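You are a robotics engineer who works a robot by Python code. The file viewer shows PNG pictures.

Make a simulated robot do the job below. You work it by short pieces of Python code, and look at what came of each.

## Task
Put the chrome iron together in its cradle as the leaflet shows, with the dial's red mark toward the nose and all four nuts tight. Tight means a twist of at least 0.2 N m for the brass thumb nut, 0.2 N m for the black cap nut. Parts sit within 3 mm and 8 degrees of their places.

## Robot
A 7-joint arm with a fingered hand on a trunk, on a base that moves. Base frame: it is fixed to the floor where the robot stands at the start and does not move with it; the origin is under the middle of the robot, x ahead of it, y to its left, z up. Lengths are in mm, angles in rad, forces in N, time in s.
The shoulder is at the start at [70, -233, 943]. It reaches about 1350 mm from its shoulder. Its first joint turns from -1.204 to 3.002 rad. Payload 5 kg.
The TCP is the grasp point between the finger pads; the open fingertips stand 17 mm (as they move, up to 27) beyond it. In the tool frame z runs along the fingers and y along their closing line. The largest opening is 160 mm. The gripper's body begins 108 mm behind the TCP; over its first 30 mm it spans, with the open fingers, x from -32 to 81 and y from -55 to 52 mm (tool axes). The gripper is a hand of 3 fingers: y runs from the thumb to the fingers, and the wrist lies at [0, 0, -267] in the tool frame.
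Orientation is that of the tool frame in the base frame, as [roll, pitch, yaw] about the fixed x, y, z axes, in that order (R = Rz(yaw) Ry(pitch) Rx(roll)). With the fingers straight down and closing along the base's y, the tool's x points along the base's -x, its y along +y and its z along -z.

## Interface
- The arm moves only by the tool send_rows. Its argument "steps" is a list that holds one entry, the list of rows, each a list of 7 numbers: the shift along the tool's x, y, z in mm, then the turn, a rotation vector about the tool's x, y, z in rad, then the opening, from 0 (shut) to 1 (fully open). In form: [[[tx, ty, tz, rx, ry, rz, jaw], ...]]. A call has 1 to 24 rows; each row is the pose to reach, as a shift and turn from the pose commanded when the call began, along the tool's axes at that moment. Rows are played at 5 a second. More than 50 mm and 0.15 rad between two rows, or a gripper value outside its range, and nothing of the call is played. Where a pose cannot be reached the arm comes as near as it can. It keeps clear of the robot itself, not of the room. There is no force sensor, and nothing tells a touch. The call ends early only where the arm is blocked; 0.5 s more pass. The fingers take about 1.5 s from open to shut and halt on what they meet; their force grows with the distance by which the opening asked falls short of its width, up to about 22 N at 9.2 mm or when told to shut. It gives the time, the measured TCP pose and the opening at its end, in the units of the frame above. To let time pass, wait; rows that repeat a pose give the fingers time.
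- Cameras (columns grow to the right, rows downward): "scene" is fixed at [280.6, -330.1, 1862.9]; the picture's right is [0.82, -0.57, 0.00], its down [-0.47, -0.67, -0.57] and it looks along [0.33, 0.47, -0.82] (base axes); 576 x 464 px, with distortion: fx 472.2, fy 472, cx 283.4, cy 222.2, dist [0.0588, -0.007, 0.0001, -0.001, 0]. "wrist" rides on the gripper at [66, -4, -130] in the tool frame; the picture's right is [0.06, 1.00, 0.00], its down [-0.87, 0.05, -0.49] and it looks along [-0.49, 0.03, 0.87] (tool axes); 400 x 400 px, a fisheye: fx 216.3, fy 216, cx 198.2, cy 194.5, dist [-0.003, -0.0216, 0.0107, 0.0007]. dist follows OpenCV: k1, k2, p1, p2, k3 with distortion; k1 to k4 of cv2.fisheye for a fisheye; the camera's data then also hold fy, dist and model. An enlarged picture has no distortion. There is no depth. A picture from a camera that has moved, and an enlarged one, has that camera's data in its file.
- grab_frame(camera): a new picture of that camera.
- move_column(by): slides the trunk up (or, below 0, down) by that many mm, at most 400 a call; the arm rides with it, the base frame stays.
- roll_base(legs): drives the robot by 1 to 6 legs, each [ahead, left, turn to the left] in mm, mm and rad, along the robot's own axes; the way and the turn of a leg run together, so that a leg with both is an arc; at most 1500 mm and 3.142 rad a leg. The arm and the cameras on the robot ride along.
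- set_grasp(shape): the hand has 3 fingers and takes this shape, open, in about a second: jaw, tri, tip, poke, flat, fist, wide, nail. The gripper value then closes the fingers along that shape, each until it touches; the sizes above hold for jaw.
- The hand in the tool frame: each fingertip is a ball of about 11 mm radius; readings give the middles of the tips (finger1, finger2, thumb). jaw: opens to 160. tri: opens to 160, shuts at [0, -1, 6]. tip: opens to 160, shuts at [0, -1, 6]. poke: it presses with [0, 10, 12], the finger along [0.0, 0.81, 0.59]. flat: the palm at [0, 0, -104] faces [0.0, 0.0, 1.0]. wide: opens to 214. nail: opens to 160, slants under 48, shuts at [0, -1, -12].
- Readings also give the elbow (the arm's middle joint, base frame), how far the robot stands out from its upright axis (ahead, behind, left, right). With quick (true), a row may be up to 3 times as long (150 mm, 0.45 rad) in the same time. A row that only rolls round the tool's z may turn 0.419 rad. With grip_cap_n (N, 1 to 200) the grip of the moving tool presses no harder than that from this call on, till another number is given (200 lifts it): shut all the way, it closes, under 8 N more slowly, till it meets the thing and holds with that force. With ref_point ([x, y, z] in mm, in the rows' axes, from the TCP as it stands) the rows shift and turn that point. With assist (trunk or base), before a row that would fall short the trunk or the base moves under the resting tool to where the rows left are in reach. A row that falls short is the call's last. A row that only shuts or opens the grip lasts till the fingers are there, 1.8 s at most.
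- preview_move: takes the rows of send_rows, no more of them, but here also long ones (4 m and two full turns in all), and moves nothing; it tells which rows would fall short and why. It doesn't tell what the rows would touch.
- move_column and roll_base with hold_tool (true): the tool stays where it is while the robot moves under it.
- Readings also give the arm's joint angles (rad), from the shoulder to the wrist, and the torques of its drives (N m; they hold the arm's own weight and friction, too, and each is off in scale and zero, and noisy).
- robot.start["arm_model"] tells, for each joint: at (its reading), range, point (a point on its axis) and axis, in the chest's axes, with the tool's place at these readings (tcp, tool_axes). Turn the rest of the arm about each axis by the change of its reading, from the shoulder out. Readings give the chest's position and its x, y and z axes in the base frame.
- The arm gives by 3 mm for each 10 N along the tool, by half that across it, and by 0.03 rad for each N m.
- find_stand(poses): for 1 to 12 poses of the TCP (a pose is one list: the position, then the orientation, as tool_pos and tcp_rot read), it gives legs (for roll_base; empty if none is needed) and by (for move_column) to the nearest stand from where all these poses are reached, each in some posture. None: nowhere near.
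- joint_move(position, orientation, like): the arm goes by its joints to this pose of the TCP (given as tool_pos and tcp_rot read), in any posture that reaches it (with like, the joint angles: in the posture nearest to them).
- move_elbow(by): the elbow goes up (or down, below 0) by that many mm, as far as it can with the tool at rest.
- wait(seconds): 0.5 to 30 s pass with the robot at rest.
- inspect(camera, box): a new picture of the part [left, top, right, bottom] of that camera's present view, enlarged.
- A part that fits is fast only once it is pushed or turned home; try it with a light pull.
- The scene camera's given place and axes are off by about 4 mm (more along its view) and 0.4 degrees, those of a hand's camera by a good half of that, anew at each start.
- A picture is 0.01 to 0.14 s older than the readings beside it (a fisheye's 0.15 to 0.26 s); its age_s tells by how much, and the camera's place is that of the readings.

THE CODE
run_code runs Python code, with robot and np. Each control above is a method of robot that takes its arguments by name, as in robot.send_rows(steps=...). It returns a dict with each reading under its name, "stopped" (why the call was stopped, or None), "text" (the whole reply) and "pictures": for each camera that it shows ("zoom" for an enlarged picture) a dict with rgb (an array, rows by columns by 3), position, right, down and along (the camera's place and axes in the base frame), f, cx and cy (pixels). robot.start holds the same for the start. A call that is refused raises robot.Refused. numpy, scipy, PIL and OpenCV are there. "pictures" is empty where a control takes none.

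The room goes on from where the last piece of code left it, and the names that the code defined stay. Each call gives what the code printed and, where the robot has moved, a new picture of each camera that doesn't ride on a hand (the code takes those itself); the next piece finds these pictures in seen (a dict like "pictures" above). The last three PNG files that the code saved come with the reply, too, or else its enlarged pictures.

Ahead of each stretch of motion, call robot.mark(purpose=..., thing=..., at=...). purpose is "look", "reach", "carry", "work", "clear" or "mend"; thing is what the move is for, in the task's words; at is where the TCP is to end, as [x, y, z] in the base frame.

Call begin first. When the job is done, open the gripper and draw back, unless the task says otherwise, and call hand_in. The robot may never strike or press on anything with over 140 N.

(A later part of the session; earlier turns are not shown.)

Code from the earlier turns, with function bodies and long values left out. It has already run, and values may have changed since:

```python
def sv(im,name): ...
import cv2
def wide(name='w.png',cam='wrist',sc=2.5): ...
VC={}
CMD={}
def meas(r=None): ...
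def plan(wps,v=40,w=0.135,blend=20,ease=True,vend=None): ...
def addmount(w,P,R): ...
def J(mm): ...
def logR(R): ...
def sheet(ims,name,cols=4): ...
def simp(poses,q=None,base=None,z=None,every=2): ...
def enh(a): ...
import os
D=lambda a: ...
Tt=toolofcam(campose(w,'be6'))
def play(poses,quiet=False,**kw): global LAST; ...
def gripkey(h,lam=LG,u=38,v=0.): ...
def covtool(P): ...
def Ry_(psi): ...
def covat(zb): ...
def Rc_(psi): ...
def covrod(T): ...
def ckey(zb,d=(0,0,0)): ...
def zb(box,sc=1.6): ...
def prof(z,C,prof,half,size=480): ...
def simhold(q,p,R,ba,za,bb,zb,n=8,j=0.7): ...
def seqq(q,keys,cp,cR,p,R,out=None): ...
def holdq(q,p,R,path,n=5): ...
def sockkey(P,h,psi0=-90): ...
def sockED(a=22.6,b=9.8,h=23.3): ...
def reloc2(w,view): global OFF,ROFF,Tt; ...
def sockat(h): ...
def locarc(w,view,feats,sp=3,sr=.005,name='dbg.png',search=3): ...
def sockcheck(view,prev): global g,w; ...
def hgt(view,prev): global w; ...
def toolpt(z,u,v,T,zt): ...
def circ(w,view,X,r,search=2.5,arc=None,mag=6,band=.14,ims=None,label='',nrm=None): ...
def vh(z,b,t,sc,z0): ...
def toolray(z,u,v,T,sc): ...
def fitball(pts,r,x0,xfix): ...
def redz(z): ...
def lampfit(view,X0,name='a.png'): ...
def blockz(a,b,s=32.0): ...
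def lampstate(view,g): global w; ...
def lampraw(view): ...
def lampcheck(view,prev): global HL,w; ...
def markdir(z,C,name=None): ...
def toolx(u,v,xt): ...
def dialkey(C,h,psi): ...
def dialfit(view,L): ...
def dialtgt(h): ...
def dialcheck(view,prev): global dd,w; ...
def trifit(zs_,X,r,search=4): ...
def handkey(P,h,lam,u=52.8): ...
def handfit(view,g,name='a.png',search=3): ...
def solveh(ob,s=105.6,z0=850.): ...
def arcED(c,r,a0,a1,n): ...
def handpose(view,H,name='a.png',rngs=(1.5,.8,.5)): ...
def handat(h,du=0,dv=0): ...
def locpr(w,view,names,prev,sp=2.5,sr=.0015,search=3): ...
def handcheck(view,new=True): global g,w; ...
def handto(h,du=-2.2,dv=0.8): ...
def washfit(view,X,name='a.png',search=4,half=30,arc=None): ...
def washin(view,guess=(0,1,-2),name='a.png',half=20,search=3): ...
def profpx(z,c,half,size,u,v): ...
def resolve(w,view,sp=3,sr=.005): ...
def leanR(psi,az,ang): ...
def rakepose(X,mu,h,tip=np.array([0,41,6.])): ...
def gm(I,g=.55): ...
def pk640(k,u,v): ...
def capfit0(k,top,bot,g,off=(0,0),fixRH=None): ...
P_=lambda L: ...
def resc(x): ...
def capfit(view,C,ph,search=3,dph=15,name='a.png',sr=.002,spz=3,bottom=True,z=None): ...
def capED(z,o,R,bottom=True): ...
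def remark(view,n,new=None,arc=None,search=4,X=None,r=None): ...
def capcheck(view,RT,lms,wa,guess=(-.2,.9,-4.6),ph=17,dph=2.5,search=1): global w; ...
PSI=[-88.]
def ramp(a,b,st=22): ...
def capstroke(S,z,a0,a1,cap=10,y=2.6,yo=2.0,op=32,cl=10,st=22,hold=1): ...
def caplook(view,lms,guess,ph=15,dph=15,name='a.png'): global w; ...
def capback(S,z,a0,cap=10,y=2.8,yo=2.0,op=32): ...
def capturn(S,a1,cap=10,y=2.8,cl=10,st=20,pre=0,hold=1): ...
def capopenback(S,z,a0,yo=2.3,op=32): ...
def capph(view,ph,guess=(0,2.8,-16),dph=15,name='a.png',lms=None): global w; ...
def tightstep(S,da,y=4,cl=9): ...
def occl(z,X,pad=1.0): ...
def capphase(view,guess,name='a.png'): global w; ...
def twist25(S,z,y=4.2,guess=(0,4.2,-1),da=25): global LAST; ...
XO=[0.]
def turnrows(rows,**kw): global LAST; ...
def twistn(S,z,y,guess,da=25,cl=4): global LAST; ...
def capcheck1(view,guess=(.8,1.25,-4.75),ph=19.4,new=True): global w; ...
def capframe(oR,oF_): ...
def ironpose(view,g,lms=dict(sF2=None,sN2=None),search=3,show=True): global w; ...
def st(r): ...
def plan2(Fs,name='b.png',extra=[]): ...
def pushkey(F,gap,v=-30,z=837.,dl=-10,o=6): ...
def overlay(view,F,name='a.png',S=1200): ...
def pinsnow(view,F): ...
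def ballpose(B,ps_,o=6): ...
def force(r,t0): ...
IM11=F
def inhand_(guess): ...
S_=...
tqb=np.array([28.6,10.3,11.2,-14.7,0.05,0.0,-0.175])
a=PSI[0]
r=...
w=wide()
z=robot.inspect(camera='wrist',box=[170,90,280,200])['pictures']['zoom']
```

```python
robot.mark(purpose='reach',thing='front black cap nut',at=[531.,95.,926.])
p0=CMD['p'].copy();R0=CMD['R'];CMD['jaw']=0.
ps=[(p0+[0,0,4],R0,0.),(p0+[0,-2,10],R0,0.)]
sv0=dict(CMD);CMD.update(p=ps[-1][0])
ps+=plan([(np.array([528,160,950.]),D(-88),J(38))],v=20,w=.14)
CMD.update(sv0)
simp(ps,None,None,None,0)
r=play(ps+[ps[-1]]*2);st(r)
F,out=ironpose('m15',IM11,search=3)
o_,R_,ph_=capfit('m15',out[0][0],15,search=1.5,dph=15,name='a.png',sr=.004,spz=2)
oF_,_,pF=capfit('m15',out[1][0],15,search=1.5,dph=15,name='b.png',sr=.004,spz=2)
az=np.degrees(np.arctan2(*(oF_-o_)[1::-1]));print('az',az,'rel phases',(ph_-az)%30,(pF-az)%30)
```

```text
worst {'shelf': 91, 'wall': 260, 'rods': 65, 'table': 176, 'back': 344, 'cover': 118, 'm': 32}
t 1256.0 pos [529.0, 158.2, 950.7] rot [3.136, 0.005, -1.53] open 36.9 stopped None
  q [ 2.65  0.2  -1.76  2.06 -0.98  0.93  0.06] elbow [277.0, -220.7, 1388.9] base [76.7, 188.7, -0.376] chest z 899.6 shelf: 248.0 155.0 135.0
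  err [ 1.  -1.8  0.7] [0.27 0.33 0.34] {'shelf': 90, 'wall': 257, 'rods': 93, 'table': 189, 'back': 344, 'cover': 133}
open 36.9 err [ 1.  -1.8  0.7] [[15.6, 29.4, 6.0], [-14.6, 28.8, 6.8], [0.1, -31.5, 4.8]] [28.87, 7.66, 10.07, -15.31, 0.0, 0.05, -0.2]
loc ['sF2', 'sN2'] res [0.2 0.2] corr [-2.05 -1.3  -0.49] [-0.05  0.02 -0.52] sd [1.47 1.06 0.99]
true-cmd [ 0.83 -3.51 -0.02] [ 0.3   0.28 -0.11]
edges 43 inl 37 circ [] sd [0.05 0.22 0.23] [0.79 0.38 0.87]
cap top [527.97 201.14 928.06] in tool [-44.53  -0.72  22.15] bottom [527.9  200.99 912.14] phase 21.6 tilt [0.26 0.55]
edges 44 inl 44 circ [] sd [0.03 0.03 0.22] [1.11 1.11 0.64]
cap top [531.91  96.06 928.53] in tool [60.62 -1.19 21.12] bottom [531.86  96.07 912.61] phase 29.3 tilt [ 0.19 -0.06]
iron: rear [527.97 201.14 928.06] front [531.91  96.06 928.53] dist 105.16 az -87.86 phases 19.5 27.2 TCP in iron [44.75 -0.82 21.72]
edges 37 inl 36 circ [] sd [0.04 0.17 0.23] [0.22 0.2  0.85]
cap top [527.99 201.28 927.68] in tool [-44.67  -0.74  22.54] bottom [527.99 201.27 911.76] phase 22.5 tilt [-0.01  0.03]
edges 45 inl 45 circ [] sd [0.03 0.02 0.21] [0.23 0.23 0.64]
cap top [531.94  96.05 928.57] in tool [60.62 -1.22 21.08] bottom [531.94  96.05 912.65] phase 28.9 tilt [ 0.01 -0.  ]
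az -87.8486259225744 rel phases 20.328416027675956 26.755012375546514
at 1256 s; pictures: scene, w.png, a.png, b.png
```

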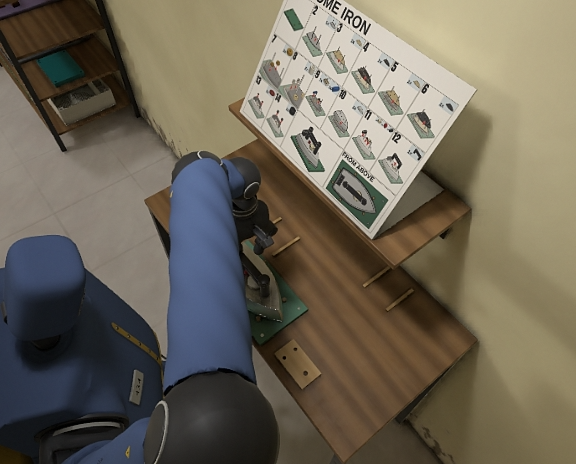

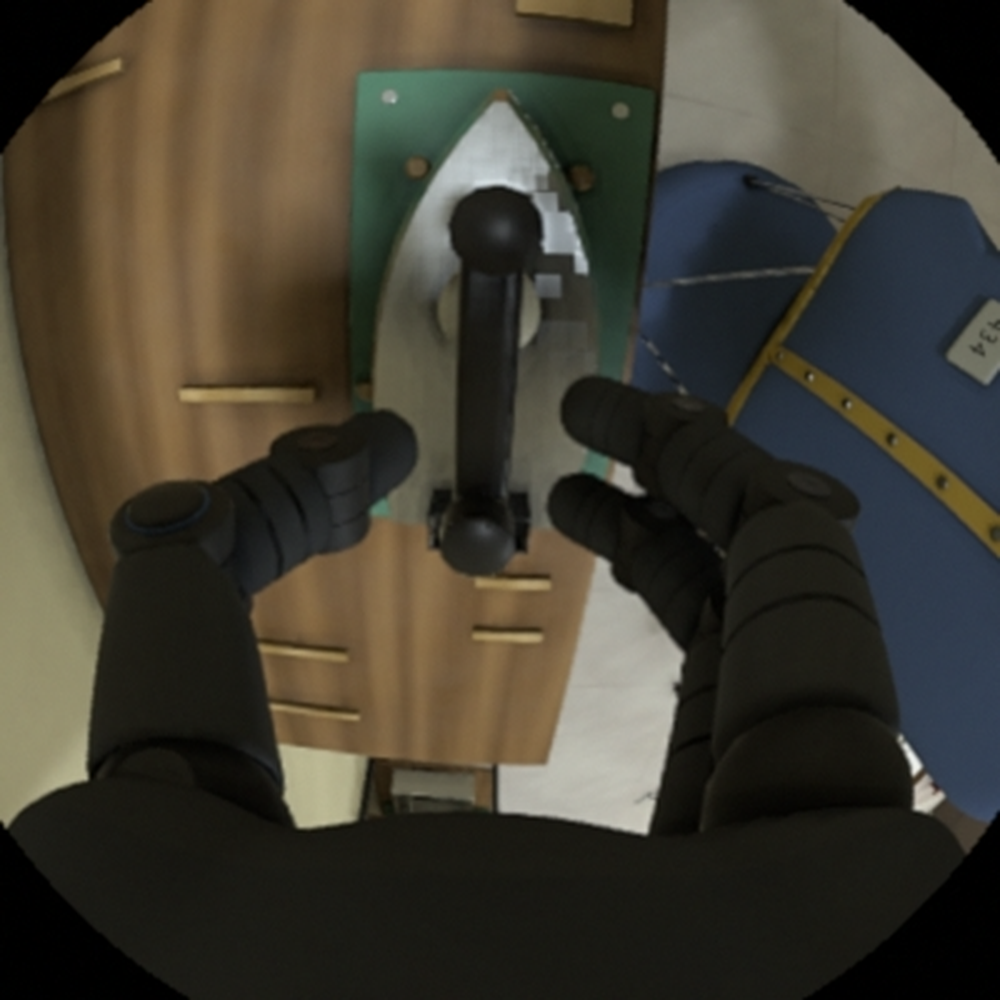

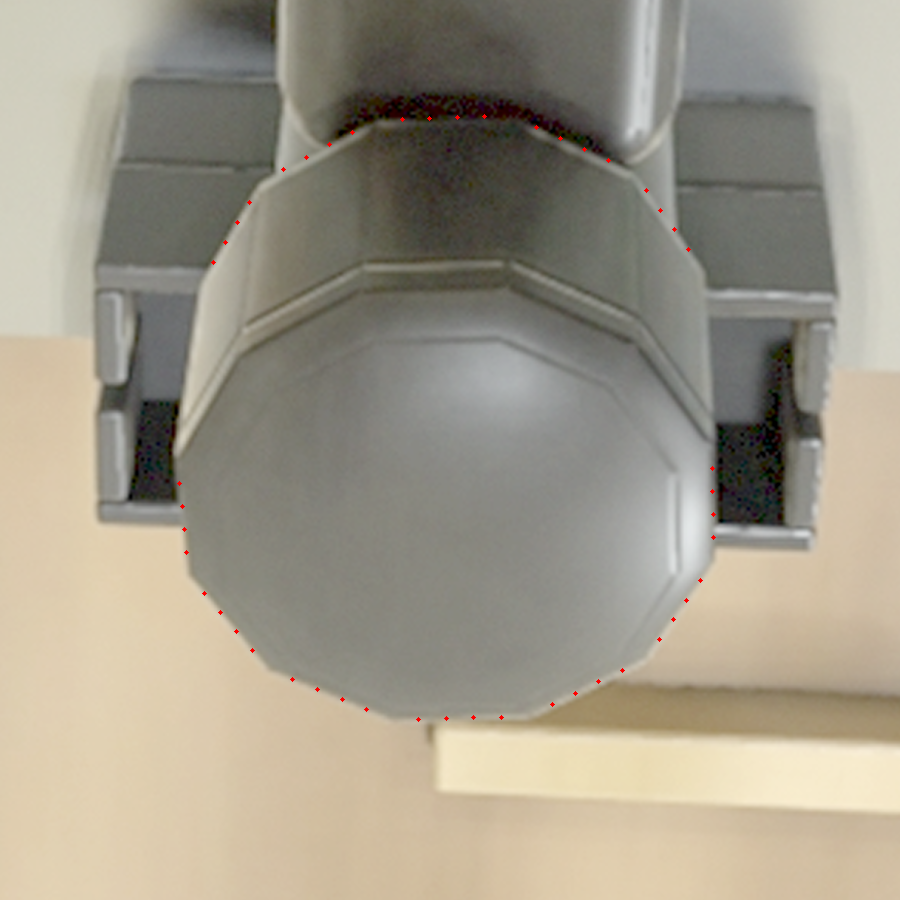

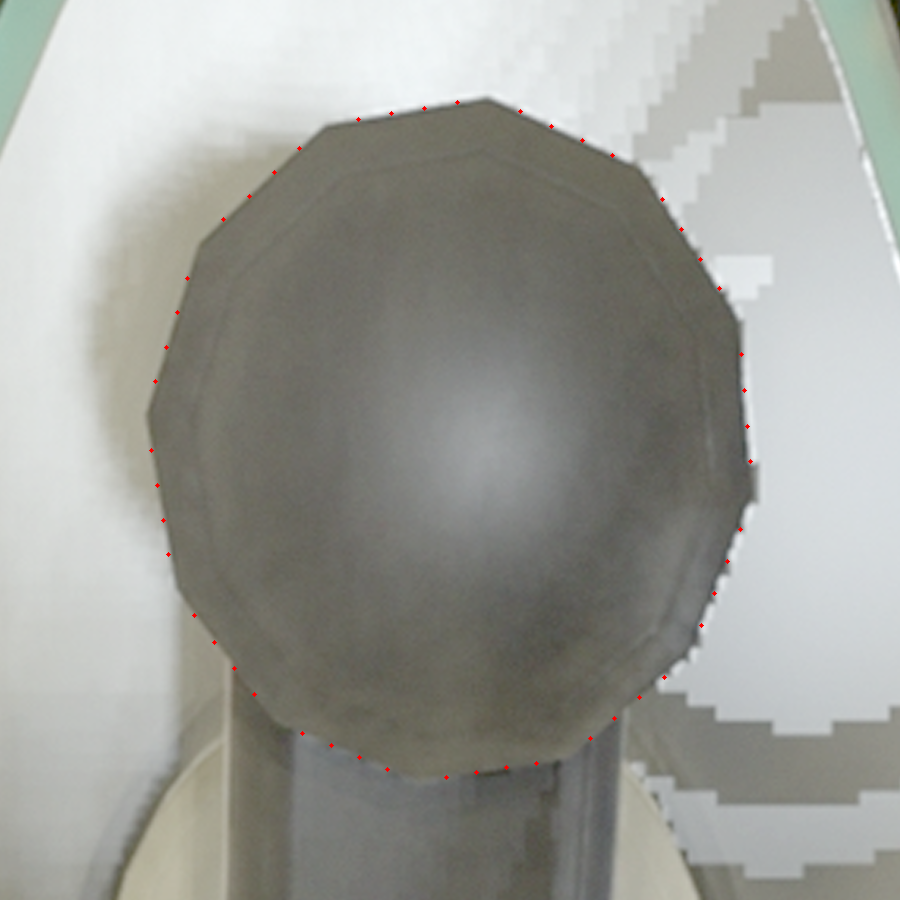

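```python
IM15=F;S2=np.array([531.1,99.3]);XO[0]=2.0;R=D(-72)
k=lambda z,y=2.8:np.r_[S2,z]-R@[2.0,y,0]
ps=plan([(k(947),R,J(36),20),(k(925.4),R,J(34),10)])
r=play(ps+[ps[-1]]*2);st(r);PSI[0]=-72
w=wide();addmount(w,*meas());VC['m16']=VC['m15'].copy();reloc2(w,'m16')
o_,R_,ph_=capfit('m16',Tt[0]+Tt[1]@[2,2.8,-2],28.9,search=3,dph=5,name='a.png',sr=.004,spz=2)
```

```text
t 1257.9 pos [535.8, 100.8, 925.7] rot [-3.14, 0.003, -1.254] open 34.4 stopped None
  q [ 2.65  0.26 -1.86  2.12 -0.95  0.88 -0.27] elbow [261.0, -253.1, 1383.2] base [76.7, 188.7, -0.376] chest z 898.9 shelf: 234.0 142.0 132.0
  err [ 2.66 -1.27  0.3 ] [ 0.19 -0.03  0.15] {'shelf': 94, 'wall': 256, 'rods': 68, 'table': 165, 'back': 337, 'cover': 111}
open 34.4 err [ 2.7 -1.3  0.3] [[14.5, 28.2, 5.4], [-14.9, 28.2, 6.9], [0.2, -28.7, 4.9]] [28.64, 5.41, 10.84, -15.14, 0.08, -0.04, -0.17]
true-cmd [ 1.23 -1.44 -0.08] [ 0.17  0.09 -0.29]
edges 43 inl 40 circ [] sd [0.05 0.12 0.21] [0.22 0.2  0.81]
cap top [532.37  97.   927.21] in tool [ 2.84  3.02 -1.9 ] bottom [532.38  97.01 911.29] phase 29.1 tilt [-0.03 -0.04]
at 1258 s; pictures: scene, w.png, a.png
```

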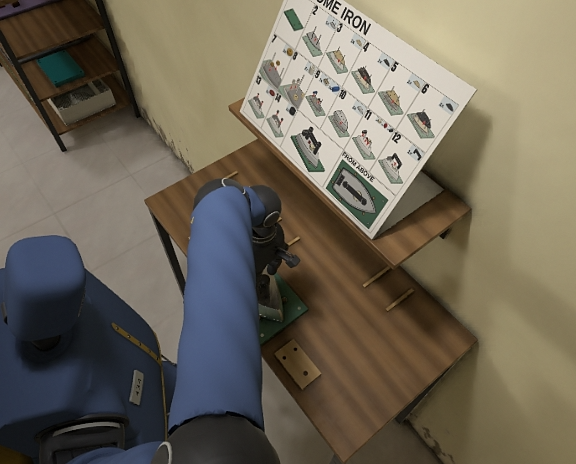

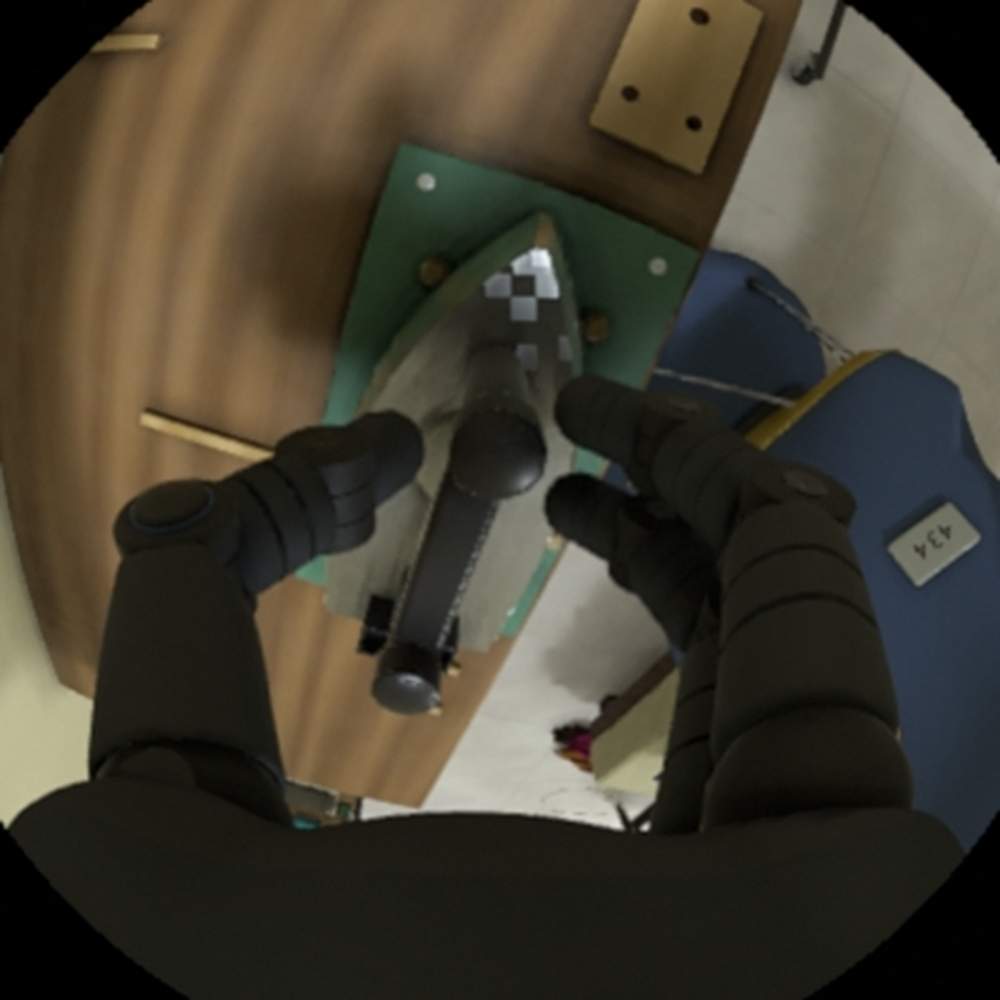

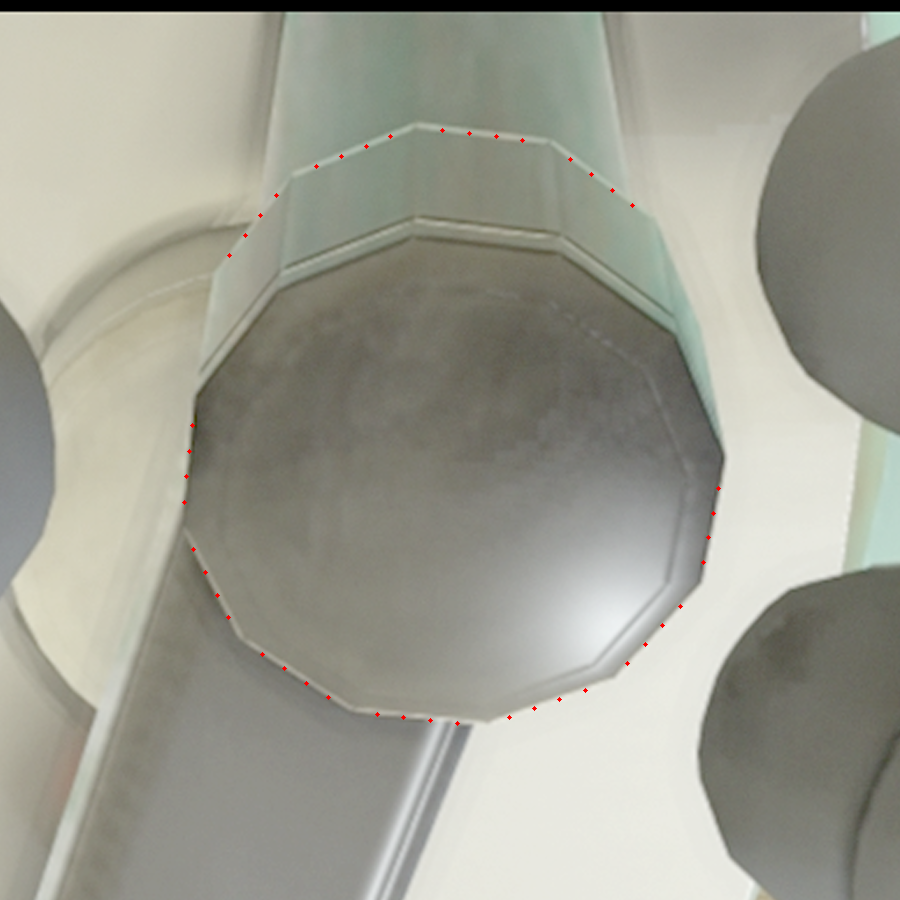

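```python
robot.mark(purpose='work',thing='front black cap nut',at=[532.,96.,925.])
S2=S2+[0.3,-0.9];z_=925.0
r=turnrows([(S2,z_,-72,3.0,27),(S2,z_,-72,3.2,20),(S2,z_,-72,3.3,12),(S2,z_,-72,3.3,4),(S2,z_,-72,3.3,4)]+[(S2,z_,-72-d,3.3,4) for d in (5,11,14,14,14)],grip_cap_n=200)
ims=[];inh=11.4
h=inhand_((2,5.5,-0.5));lag=(h-inh+4)%30-4;inh=h;print('   lag',round(lag,1))
LAST=robot.wait(seconds=0.5);st(LAST);print(np.degrees(logR(meas()[1]@CMD['R'].T)),'force',CMD['R'].T@force(LAST,np.array([28.64,5.41,10.84,-15.14,0.08,-0.04,-0.17])))
sheet(ims,'a.png',1)
```

```text
t 1260.4 psi -86 err [ 1.45 -1.43 -0.6 ] [0.45 0.18 0.63] open 17.6 q7 -0.042 tq [29.97, 4.95, 10.57, -14.06, -0.48, 0.51, -0.19] [[14.8, 18.6, 4.5], [-14.9, 12.8, 2.5], [0.3, -16.0, 3.3]]
true-cmd [ 0.71 -1.06 -0.75] [0.39 0.05 0.47]
psi -85.5 phase 0.0 in hand 25.5 score 3.19 min 2.91 tool [ 1.26  4.64 -0.5 ]
   lag 14.1
open 17.5 err [ 1.4 -1.5 -0.6] [[14.8, 18.6, 4.5], [-15.1, 12.7, 2.8], [0.3, -16.0, 3.3]] [29.25, 5.16, 10.27, -13.43, -0.35, 0.44, -0.08]
[0.45 0.18 0.52] force [-1.5  -2.93 -0.19]
at 1261 s; pictures: scene, a.png
```

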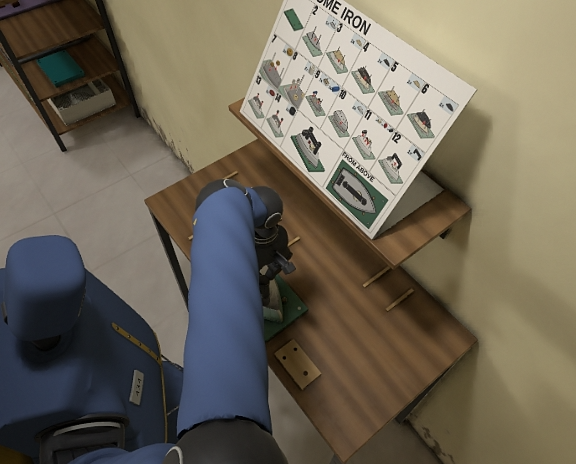

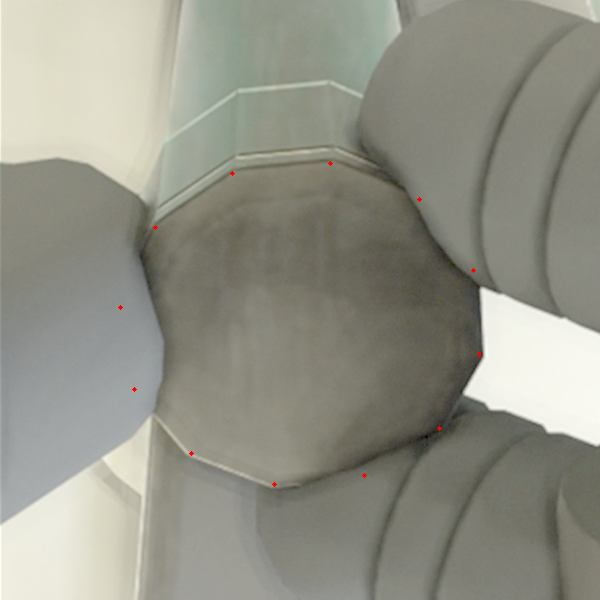

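```python
tqF=np.array([28.64,5.41,10.84,-15.14,0.08,-0.04,-0.17])
def snug(S,z,y,cl,ds,guess,tq0):
    global LAST,inh
    a=PSI[0];turnrows([(S,z,a-d,y,cl) for d in ds])
    h=inhand_(guess);lag=(h-inh+4)%30-4;inh=h;t=[]
    for i in range(2): LAST=robot.wait(seconds=0.5);t.append(LAST['joint torques'][6])
    print('   lag %.1f'%lag,'tq7',t,'open',LAST['opening'],LAST['fingertips'],'rot',np.degrees(logR(meas()[1]@CMD['R'].T)),'force',CMD['R'].T@force(LAST,tq0));return np.mean(t)
ims=[]
t=snug(S2,z_,3.3,4,(5,11,14,14,14),(1.3,4.6,-1),tqF)
sheet(ims,'a.png',1)
```

```text
t 1262.4 psi -100 err [ 2.2 -1.5 -2.3] [0.44 0.19 0.25] open 11.8 q7 0.202 tq [30.8, 4.38, 13.34, -13.6, 0.91, 1.02, -0.2] [[14.9, 15.8, 4.5], [-14.4, 6.6, 3.5], [0.2, -12.9, 2.9]]
true-cmd [ 2.18 -2.3  -1.14] [0.33 0.14 0.38]
psi -99.6 phase 28.0 in hand 7.6 score 3.51 min 3.04 tool [ 1.3   5.82 -1.  ]
   lag 12.1 tq7 [-0.19, -0.15] open 9.7 [[15.3, 16.1, 6.1], [-14.4, 6.6, 3.5], [0.2, -12.9, 2.9]] rot [0.25 0.11 0.13] force [-0.24 -6.24  2.51]
at 1263 s; pictures: scene, a.png
```

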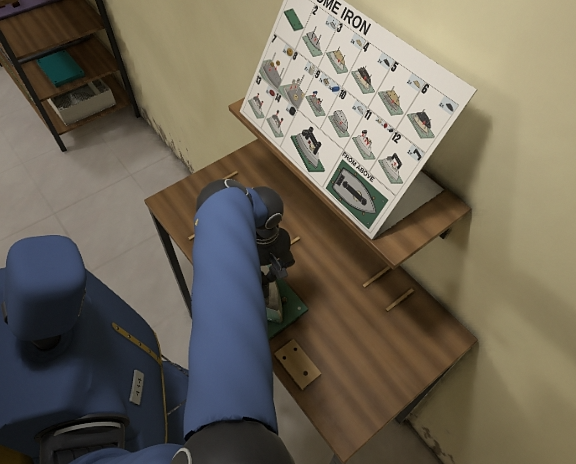

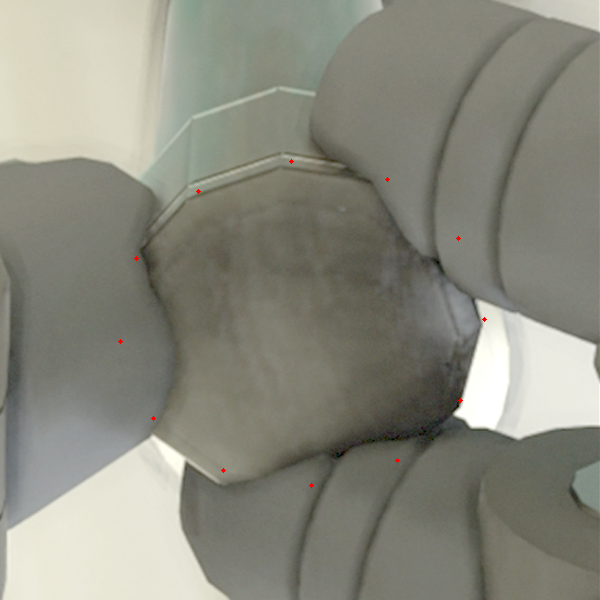

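```python
ims=[];z_=925.8
t=snug(S2,z_,3.3,4,(5,11,14,14,14),(1.3,5.8,-1),tqF)
sheet(ims,'a.png',1)
```

```text
t 1264.9 psi -114 err [ 2.07 -1.38 -0.7 ] [0.07 0.01 0.27] open 8.2 q7 0.433 tq [29.75, 2.39, 11.93, -12.16, 0.57, 0.7, -0.05] [[14.8, 17.1, 6.9], [-15.5, 9.4, 3.9], [0.4, -15.4, 4.2]]
true-cmd [ 2.04 -0.84 -1.12] [-0.02  0.    0.31]
psi -113.7 phase 18.0 in hand 11.7 score 3.15 min 2.91 tool [ 2.9   5.97 -1.  ]
   lag 4.1 tq7 [-0.07, 0.09] open 7.4 [[14.8, 17.9, 7.5], [-15.1, 6.8, 3.6], [0.4, -15.4, 4.2]] rot [-0.49 -0.26  0.56] force [-3.58 -5.1  -0.97]
at 1268 s; pictures: scene, a.png
```

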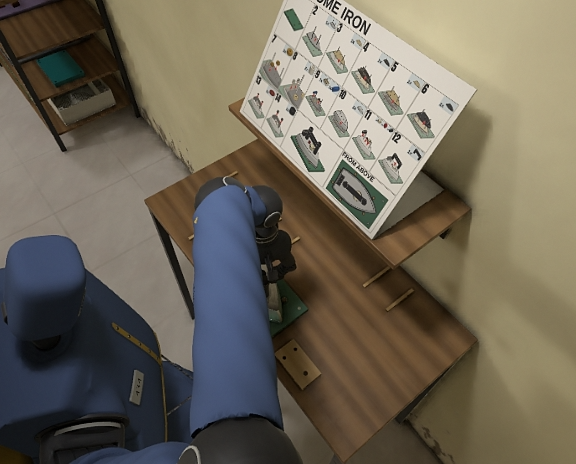

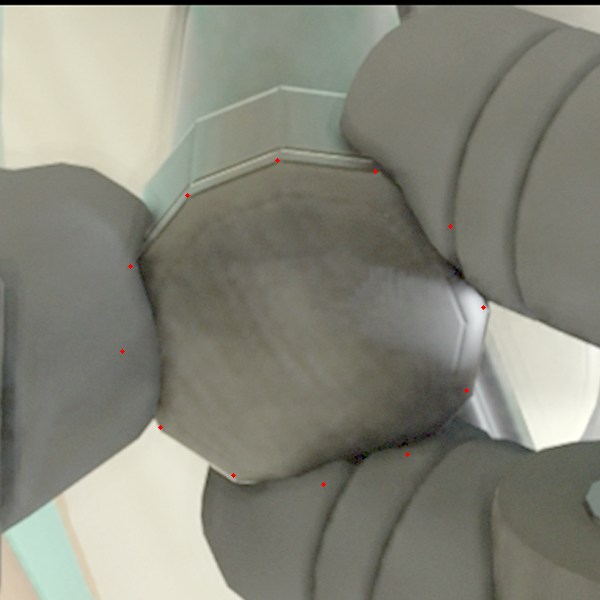

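```python
ims=[]
t=snug(S2,z_,3.3,4,(4,9,12,12,12),(2.9,6,-1),tqF)
sheet(ims,'a.png',1)
```

```text
t 1270.1 psi -126 err [ 3.55 -2.98  1.2 ] [-0.03  0.06  0.35] open 6.9 q7 0.637 tq [29.64, 3.58, 12.44, -12.92, 0.89, 0.55, -0.05] [[15.8, 16.9, 7.0], [-15.0, 7.9, 4.4], [-0.1, -15.5, 5.4]]
true-cmd [ 2.61 -2.2   1.17] [-0.01  0.04  0.27]
psi -125.7 phase 6.0 in hand 11.7 score 3.27 min 2.93 tool [ 2.69  4.68 -1.  ]
   lag 0.0 tq7 [-0.06, -0.14] open 6.3 [[15.8, 16.9, 7.0], [-14.6, 6.5, 4.2], [-0.5, -15.9, 5.3]] rot [-0.21 -0.1   0.35] force [-1.9  -7.35 -1.37]
at 1271 s; pictures: scene, a.png
```

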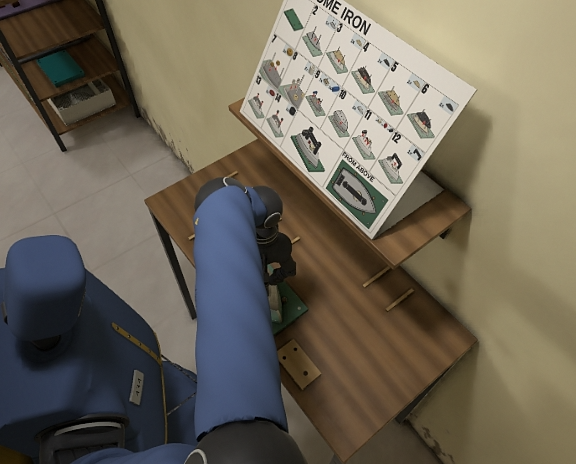

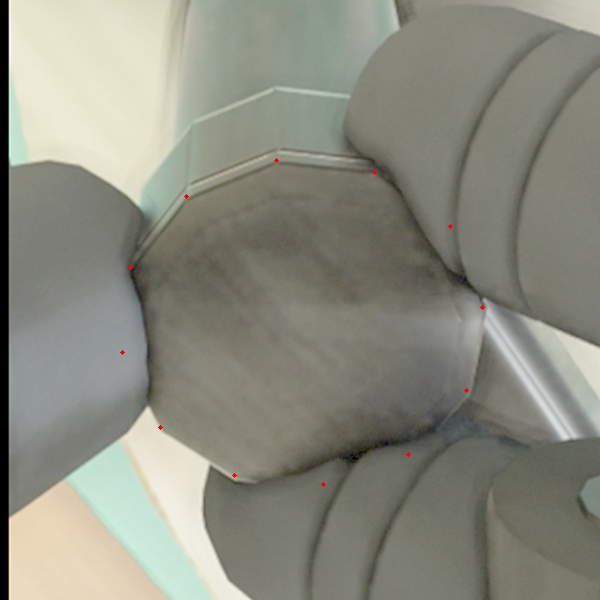

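```python
ims=[]
for i in range(3):
    h0=inh;t=snug(S2,z_,3.3,4,(5,11,14,14,14),(2.7,5,-1),tqF)
    ft=LAST['fingertips']
    if t>0.08 or ((inh-h0+4)%30-4)>7 or ft[0][1]<13: break
sheet(ims,'a.png',3)
```

```text
t 1272.7 psi -140 err [ 2.05 -2.16  0.  ] [-0.5   0.18  0.6 ] open 7.1 q7 0.866 tq [31.67, 2.16, 13.02, -13.39, 0.72, 0.23, 0.06] [[15.8, 16.9, 7.0], [-14.8, 8.6, 5.0], [0.4, -15.8, 3.3]]
true-cmd [ 1.94 -2.22 -0.06] [-0.5   0.21  0.5 ]
psi -139.5 phase 22.0 in hand 11.5 score 3.27 min 2.99 tool [ 2.83  4.85 -1.  ]
   lag -0.2 tq7 [0.12, -0.18] open 6.9 [[15.6, 15.6, 6.5], [-15.3, 7.3, 3.9], [-0.4, -15.3, 4.2]] rot [0.04 0.18 0.26] force [-1.14 -5.77  0.58]
t 1276.0 psi -154 err [ 2.56 -2.21 -0.6 ] [-0.21  0.34  0.68] open 7.4 q7 1.103 tq [31.71, 1.31, 14.98, -14.94, 1.92, 0.22, -0.05] [[15.6, 15.6, 6.5], [-14.5, 7.5, 4.7], [-0.1, -16.1, 5.0]]
true-cmd [ 0.61 -0.76 -1.12] [-0.11  0.56  0.63]
psi -153.4 phase 10.0 in hand 13.4 score 3.29 min 2.99 tool [ 2.34  3.03 -1.01]
   lag 1.9 tq7 [-0.07, 0.06] open 6.4 [[15.6, 15.6, 6.5], [-14.6, 6.6, 3.9], [-0.4, -15.9, 4.8]] rot [-1.1   0.61  0.57] force [-2.73 -7.11  1.22]
t 1279.3 psi -168 err [ 0.86 -2.89  0.9 ] [-1.2   0.96  1.97] open 7.3 q7 1.309 tq [31.79, 3.54, 13.55, -15.44, 1.12, -0.11, 0.36] [[15.2, 14.8, 6.6], [-15.2, 9.4, 4.6], [-0.2, -15.6, 5.6]]
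true-cmd [ 1.06 -2.33 -0.41] [-1.29  0.85  1.96]
psi -166.1 phase 29.0 in hand 15.1 score 2.78 min 2.61 tool [ 0.95  5.39 -1.04]
   lag 1.7 tq7 [0.38, 0.48] open 7.2 [[15.2, 14.8, 6.6], [-15.1, 8.3, 5.5], [-0.2, -15.6, 5.6]] rot [-0.7   0.61  1.22] force [-0.1  -6.1   6.28]
at 1281 s; pictures: scene, a.png
```

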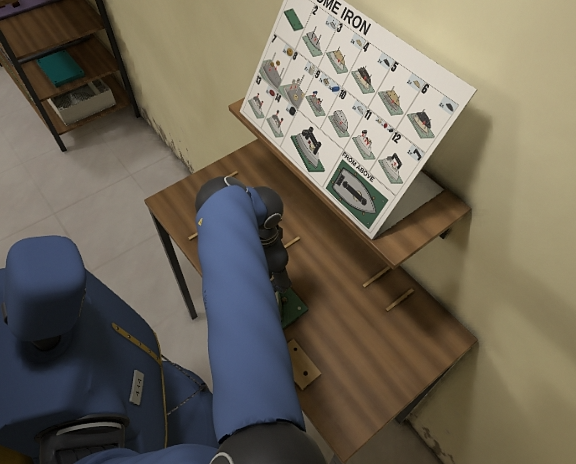

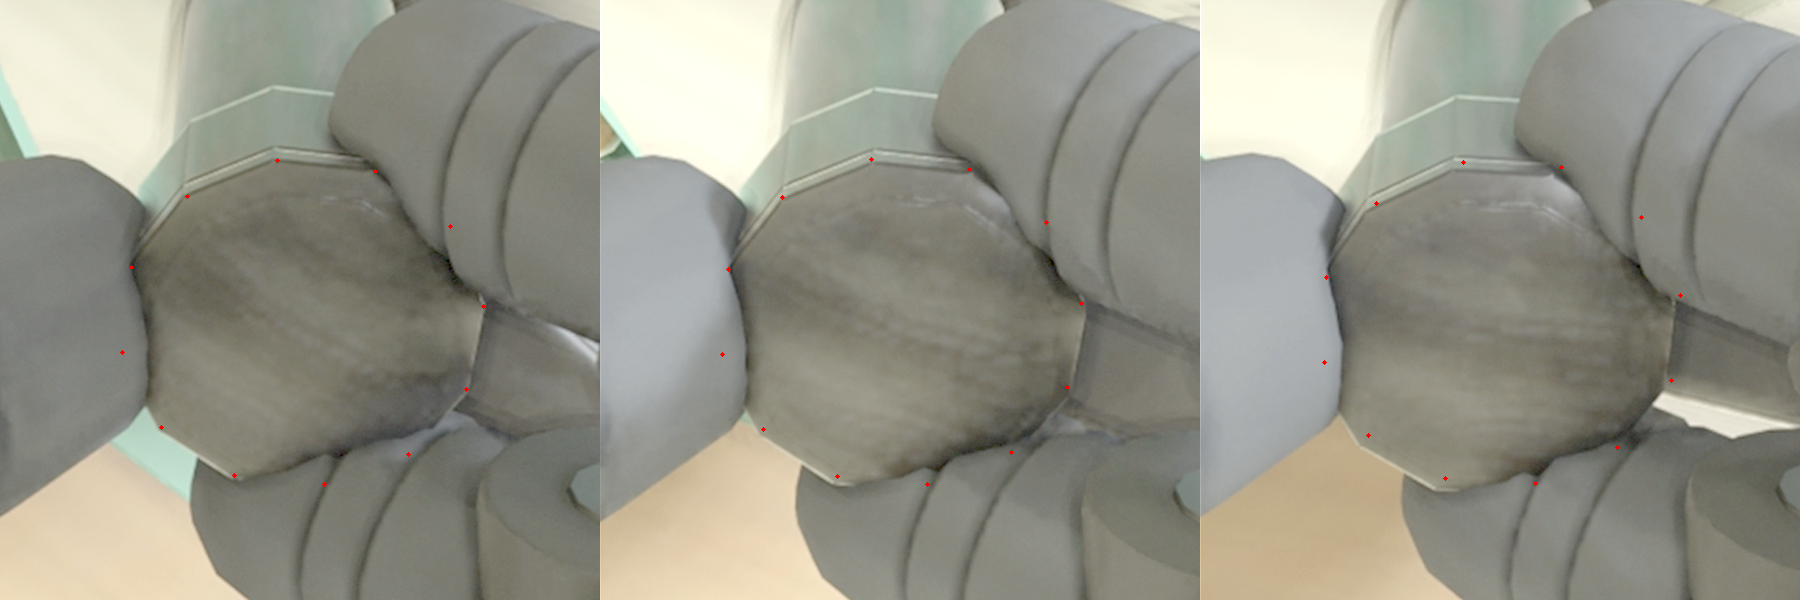

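```python
robot.mark(purpose='clear',thing='front black cap nut',at=[530.,150.,950.])
a0=PSI[0]
r=turnrows([(S2,z_,a0+.7,3.5,9),(S2,z_+.2,a0+1,3.5,14),(S2,z_+.6,a0+1,3.3,20),(S2,z_+1.2,a0+1,3.0,27),(S2,z_+2.5,a0+1,2.8,34)])
ft=np.array(r['fingertips']);assert ft[0,1]>23 and ft[1,1]>23 and ft[2,1]<-25
p0=CMD['p'].copy();R0=CMD['R']
ps=plan([(p0+[0,0,21],D(a0+12),J(38),10),(np.array([528,160,950.]),D(-88),J(38))],v=20,w=.14)
r=play(ps+[ps[-1]]*2);st(r)
F,out=ironpose('m17',IM15,search=3,show=False)
o_,R_,ph_=capfit('m17',out[0][0],15,search=1.5,dph=15,name='a.png',sr=.004,spz=2)
oF_,_,pF=capfit('m17',out[1][0],15,search=1.5,dph=15,name='b.png',sr=.004,spz=2)
az=np.degrees(np.arctan2(*(oF_-o_)[1::-1]));print('az',az,'rel phases',(ph_-az)%30,(pF-az)%30)
```

```text
t 1283.1 psi -167 err [ 1.12 -1.32 -1.4 ] [0.31 0.07 0.04] open 32.6 q7 1.34 tq [32.11, 3.13, 11.7, -14.08, -0.02, 0.06, -0.13] [[15.4, 26.9, 7.6], [-14.5, 27.0, 6.3], [-0.2, -28.9, 4.9]]
t 1286.0 pos [528.8, 158.4, 950.5] rot [3.138, 0.001, -1.532] open 36.6 stopped None
  q [ 2.67  0.19 -1.79  2.06 -0.94  0.94  0.07] elbow [272.1, -216.5, 1394.5] base [76.7, 188.7, -0.376] chest z 899.0 shelf: 248.0 155.0 135.0
  err [ 0.8 -1.6  0.5] [0.05 0.21 0.22] {'shelf': 90, 'wall': 257, 'rods': 93, 'table': 189, 'back': 341, 'cover': 133}
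open 36.6 err [ 0.8 -1.6  0.5] [[14.6, 30.2, 6.5], [-15.8, 28.9, 6.1], [0.0, -31.1, 4.9]] [27.35, 8.88, 10.03, -14.61, 0.02, -0.06, -0.17]
loc ['sF2', 'sN2'] res [0.3 0.3] corr [-2.11 -1.17  0.15] [-0.05  0.04 -0.83] sd [1.66 1.06 0.99]
true-cmd [ 0.6  -3.73 -0.58] [ 0.11  0.35 -0.62]
edges 42 inl 42 circ [] sd [0.05 0.24 0.25] [0.82 0.35 0.88]
cap top [527.74 199.69 928.63] in tool [-43.38  -0.31  20.89] bottom [527.63 199.8  912.71] phase 21.7 tilt [ 0.41 -0.4 ]
edges 46 inl 46 circ [] sd [0.03 0.03 0.21] [1.12 1.12 0.63]
cap top [531.85  95.19 928.52] in tool [61.19 -1.91 20.76] bottom [531.82  95.2  912.6 ] phase 28.6 tilt [ 0.13 -0.03]
iron: rear [527.74 199.69 928.63] front [531.85  95.19 928.52] dist 104.58 az -87.75 phases 19.4 26.4 TCP in iron [43.4  -0.85 20.84]
edges 45 inl 38 circ [] sd [0.04 0.16 0.22] [0.22 0.19 0.85]
cap top [527.6  200.21 927.97] in tool [-43.9   -0.19  21.55] bottom [527.6  200.21 912.05] phase 23.8 tilt [ 0.01 -0.  ]
edges 45 inl 45 circ [] sd [0.03 0.02 0.2 ] [0.23 0.23 0.63]
cap top [531.85  95.19 928.48] in tool [61.19 -1.91 20.8 ] bottom [531.85  95.19 912.56] phase 28.8 tilt [ 0.01 -0.  ]
az -87.68564960571486 rel phases 21.51958344875578 26.455894736141957
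at 1286 s; pictures: scene, w.png, a.png, b.png
```

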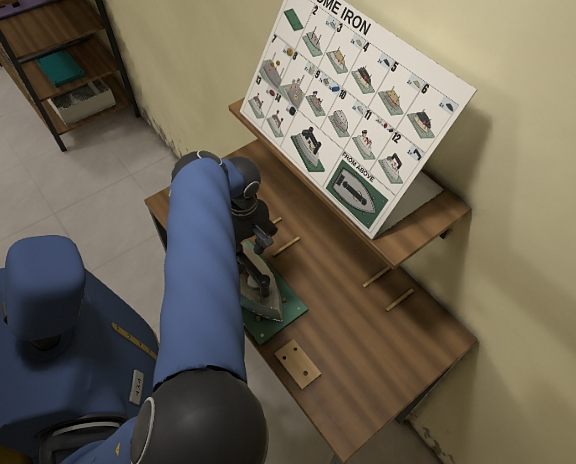

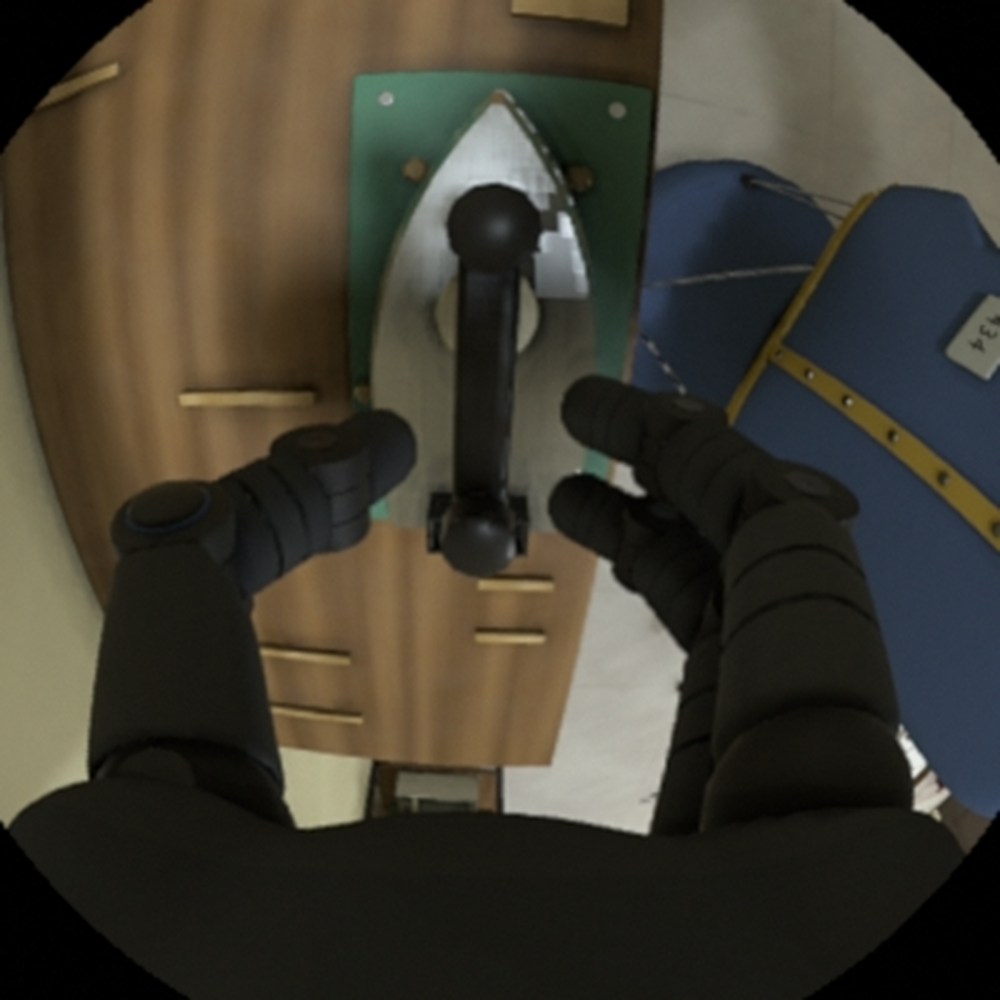

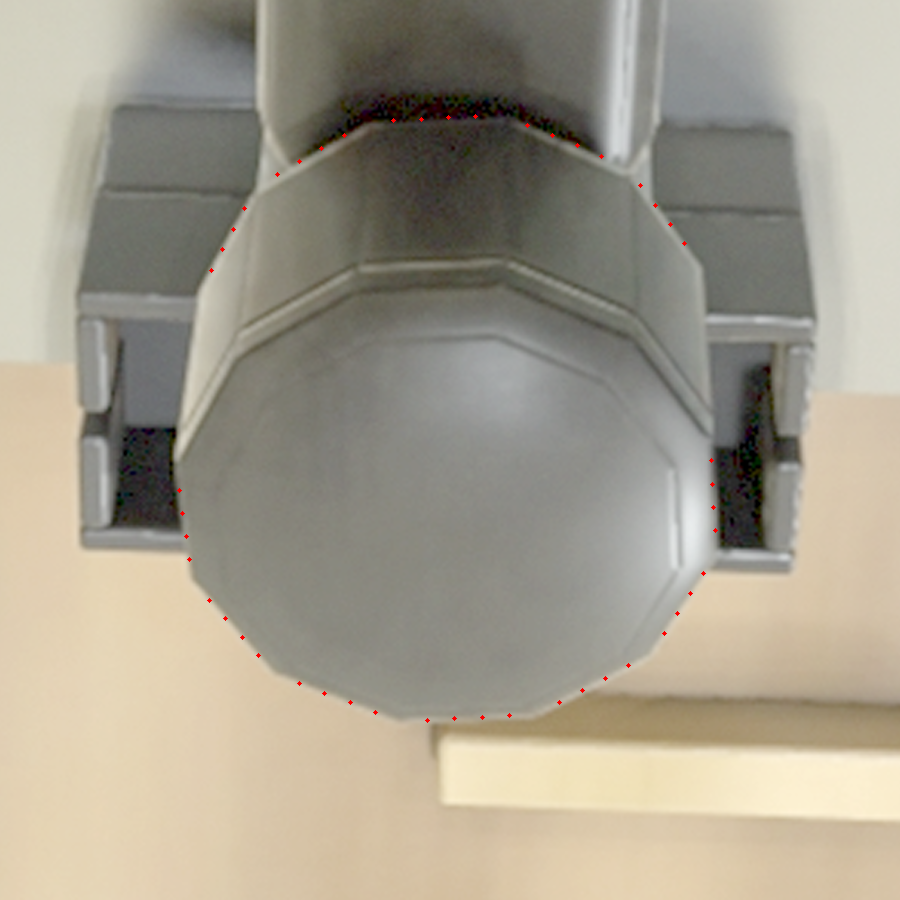

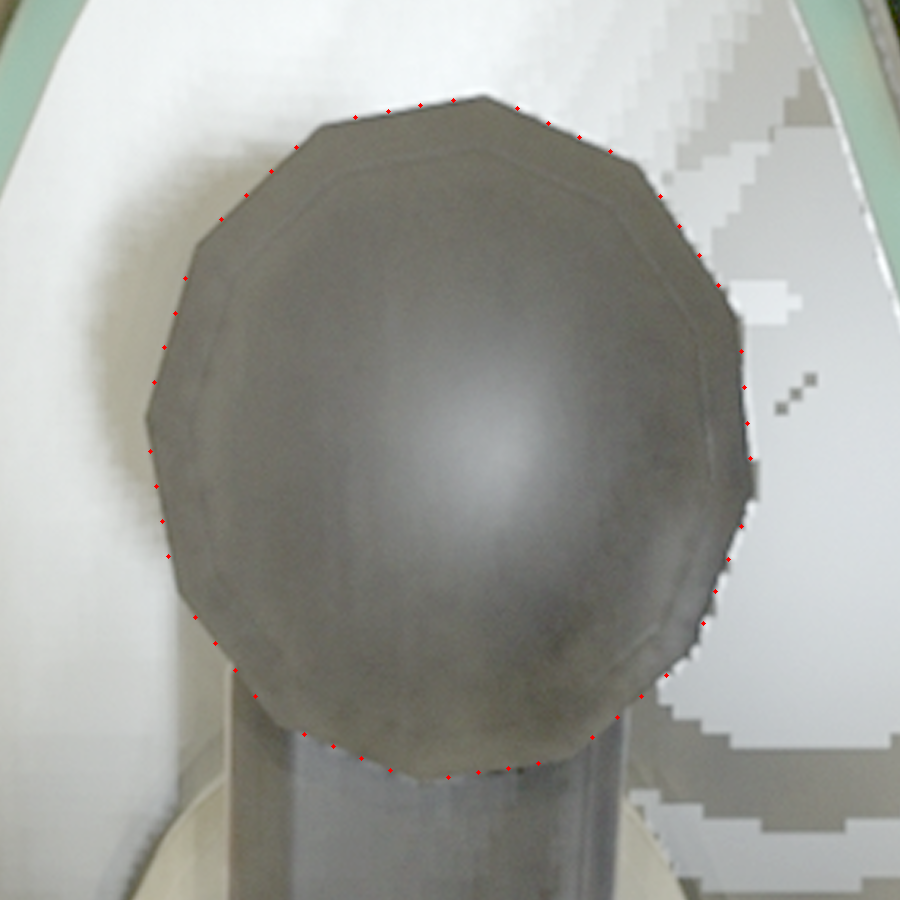

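```python
IM17=F;PH17=((ph_-az)%30,(pF-az)%30)
robot.mark(purpose='reach',thing='rear black cap nut',at=[527.5,200.,926.])
S1=np.array([526.9,203.3]);XO[0]=1.8;R=D(-72)
k=lambda z,y=2.8:np.r_[S1,z]-R@[1.8,y,0]
ps=plan([(k(947),R,J(36),18),(k(925.6),R,J(34),10)])
r=play(ps+[ps[-1]]*2);st(r);PSI[0]=-72;tqR=np.array(r['joint torques'])
w=wide();addmount(w,*meas());VC['m18']=VC['m17'].copy();reloc2(w,'m18')
o_,R_,ph_=capfit('m18',Tt[0]+Tt[1]@[1.8,2.8,-2],22.8,search=3,dph=5,name='a.png',sr=.004,spz=2);os.remove('w.png')
```

```text
t 1287.7 pos [531.3, 204.3, 926.3] rot [3.14, 0.006, -1.255] open 33.6 stopped None
  q [ 2.65  0.12 -1.77  2.05 -0.88  0.9  -0.11] elbow [292.8, -178.8, 1391.9] base [76.7, 188.7, -0.376] chest z 898.7 shelf: 233.0 143.0 133.0
  err [ 2.29 -1.58  0.7 ] [0.3  0.19 0.09] {'shelf': 94, 'wall': 256, 'rods': 70, 'table': 166, 'back': 348, 'cover': 110}
open 33.6 err [ 2.3 -1.6  0.7] [[15.1, 28.0, 6.7], [-15.1, 28.3, 6.2], [-0.2, -28.4, 4.7]] [27.2, 11.31, 10.16, -14.82, 0.13, -0.09, -0.15]
true-cmd [-0.69 -2.52 -0.16] [ 0.29  0.2  -0.62]
edges 38 inl 34 circ [] sd [0.07 0.11 0.21] [0.23 0.21 0.86]
cap top [526.36 201.32 926.9 ] in tool [ 1.36  2.48 -1.47] bottom [526.33 201.3  910.98] phase 21.9 tilt [0.1  0.04]
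at 1288 s; pictures: scene, a.png
```

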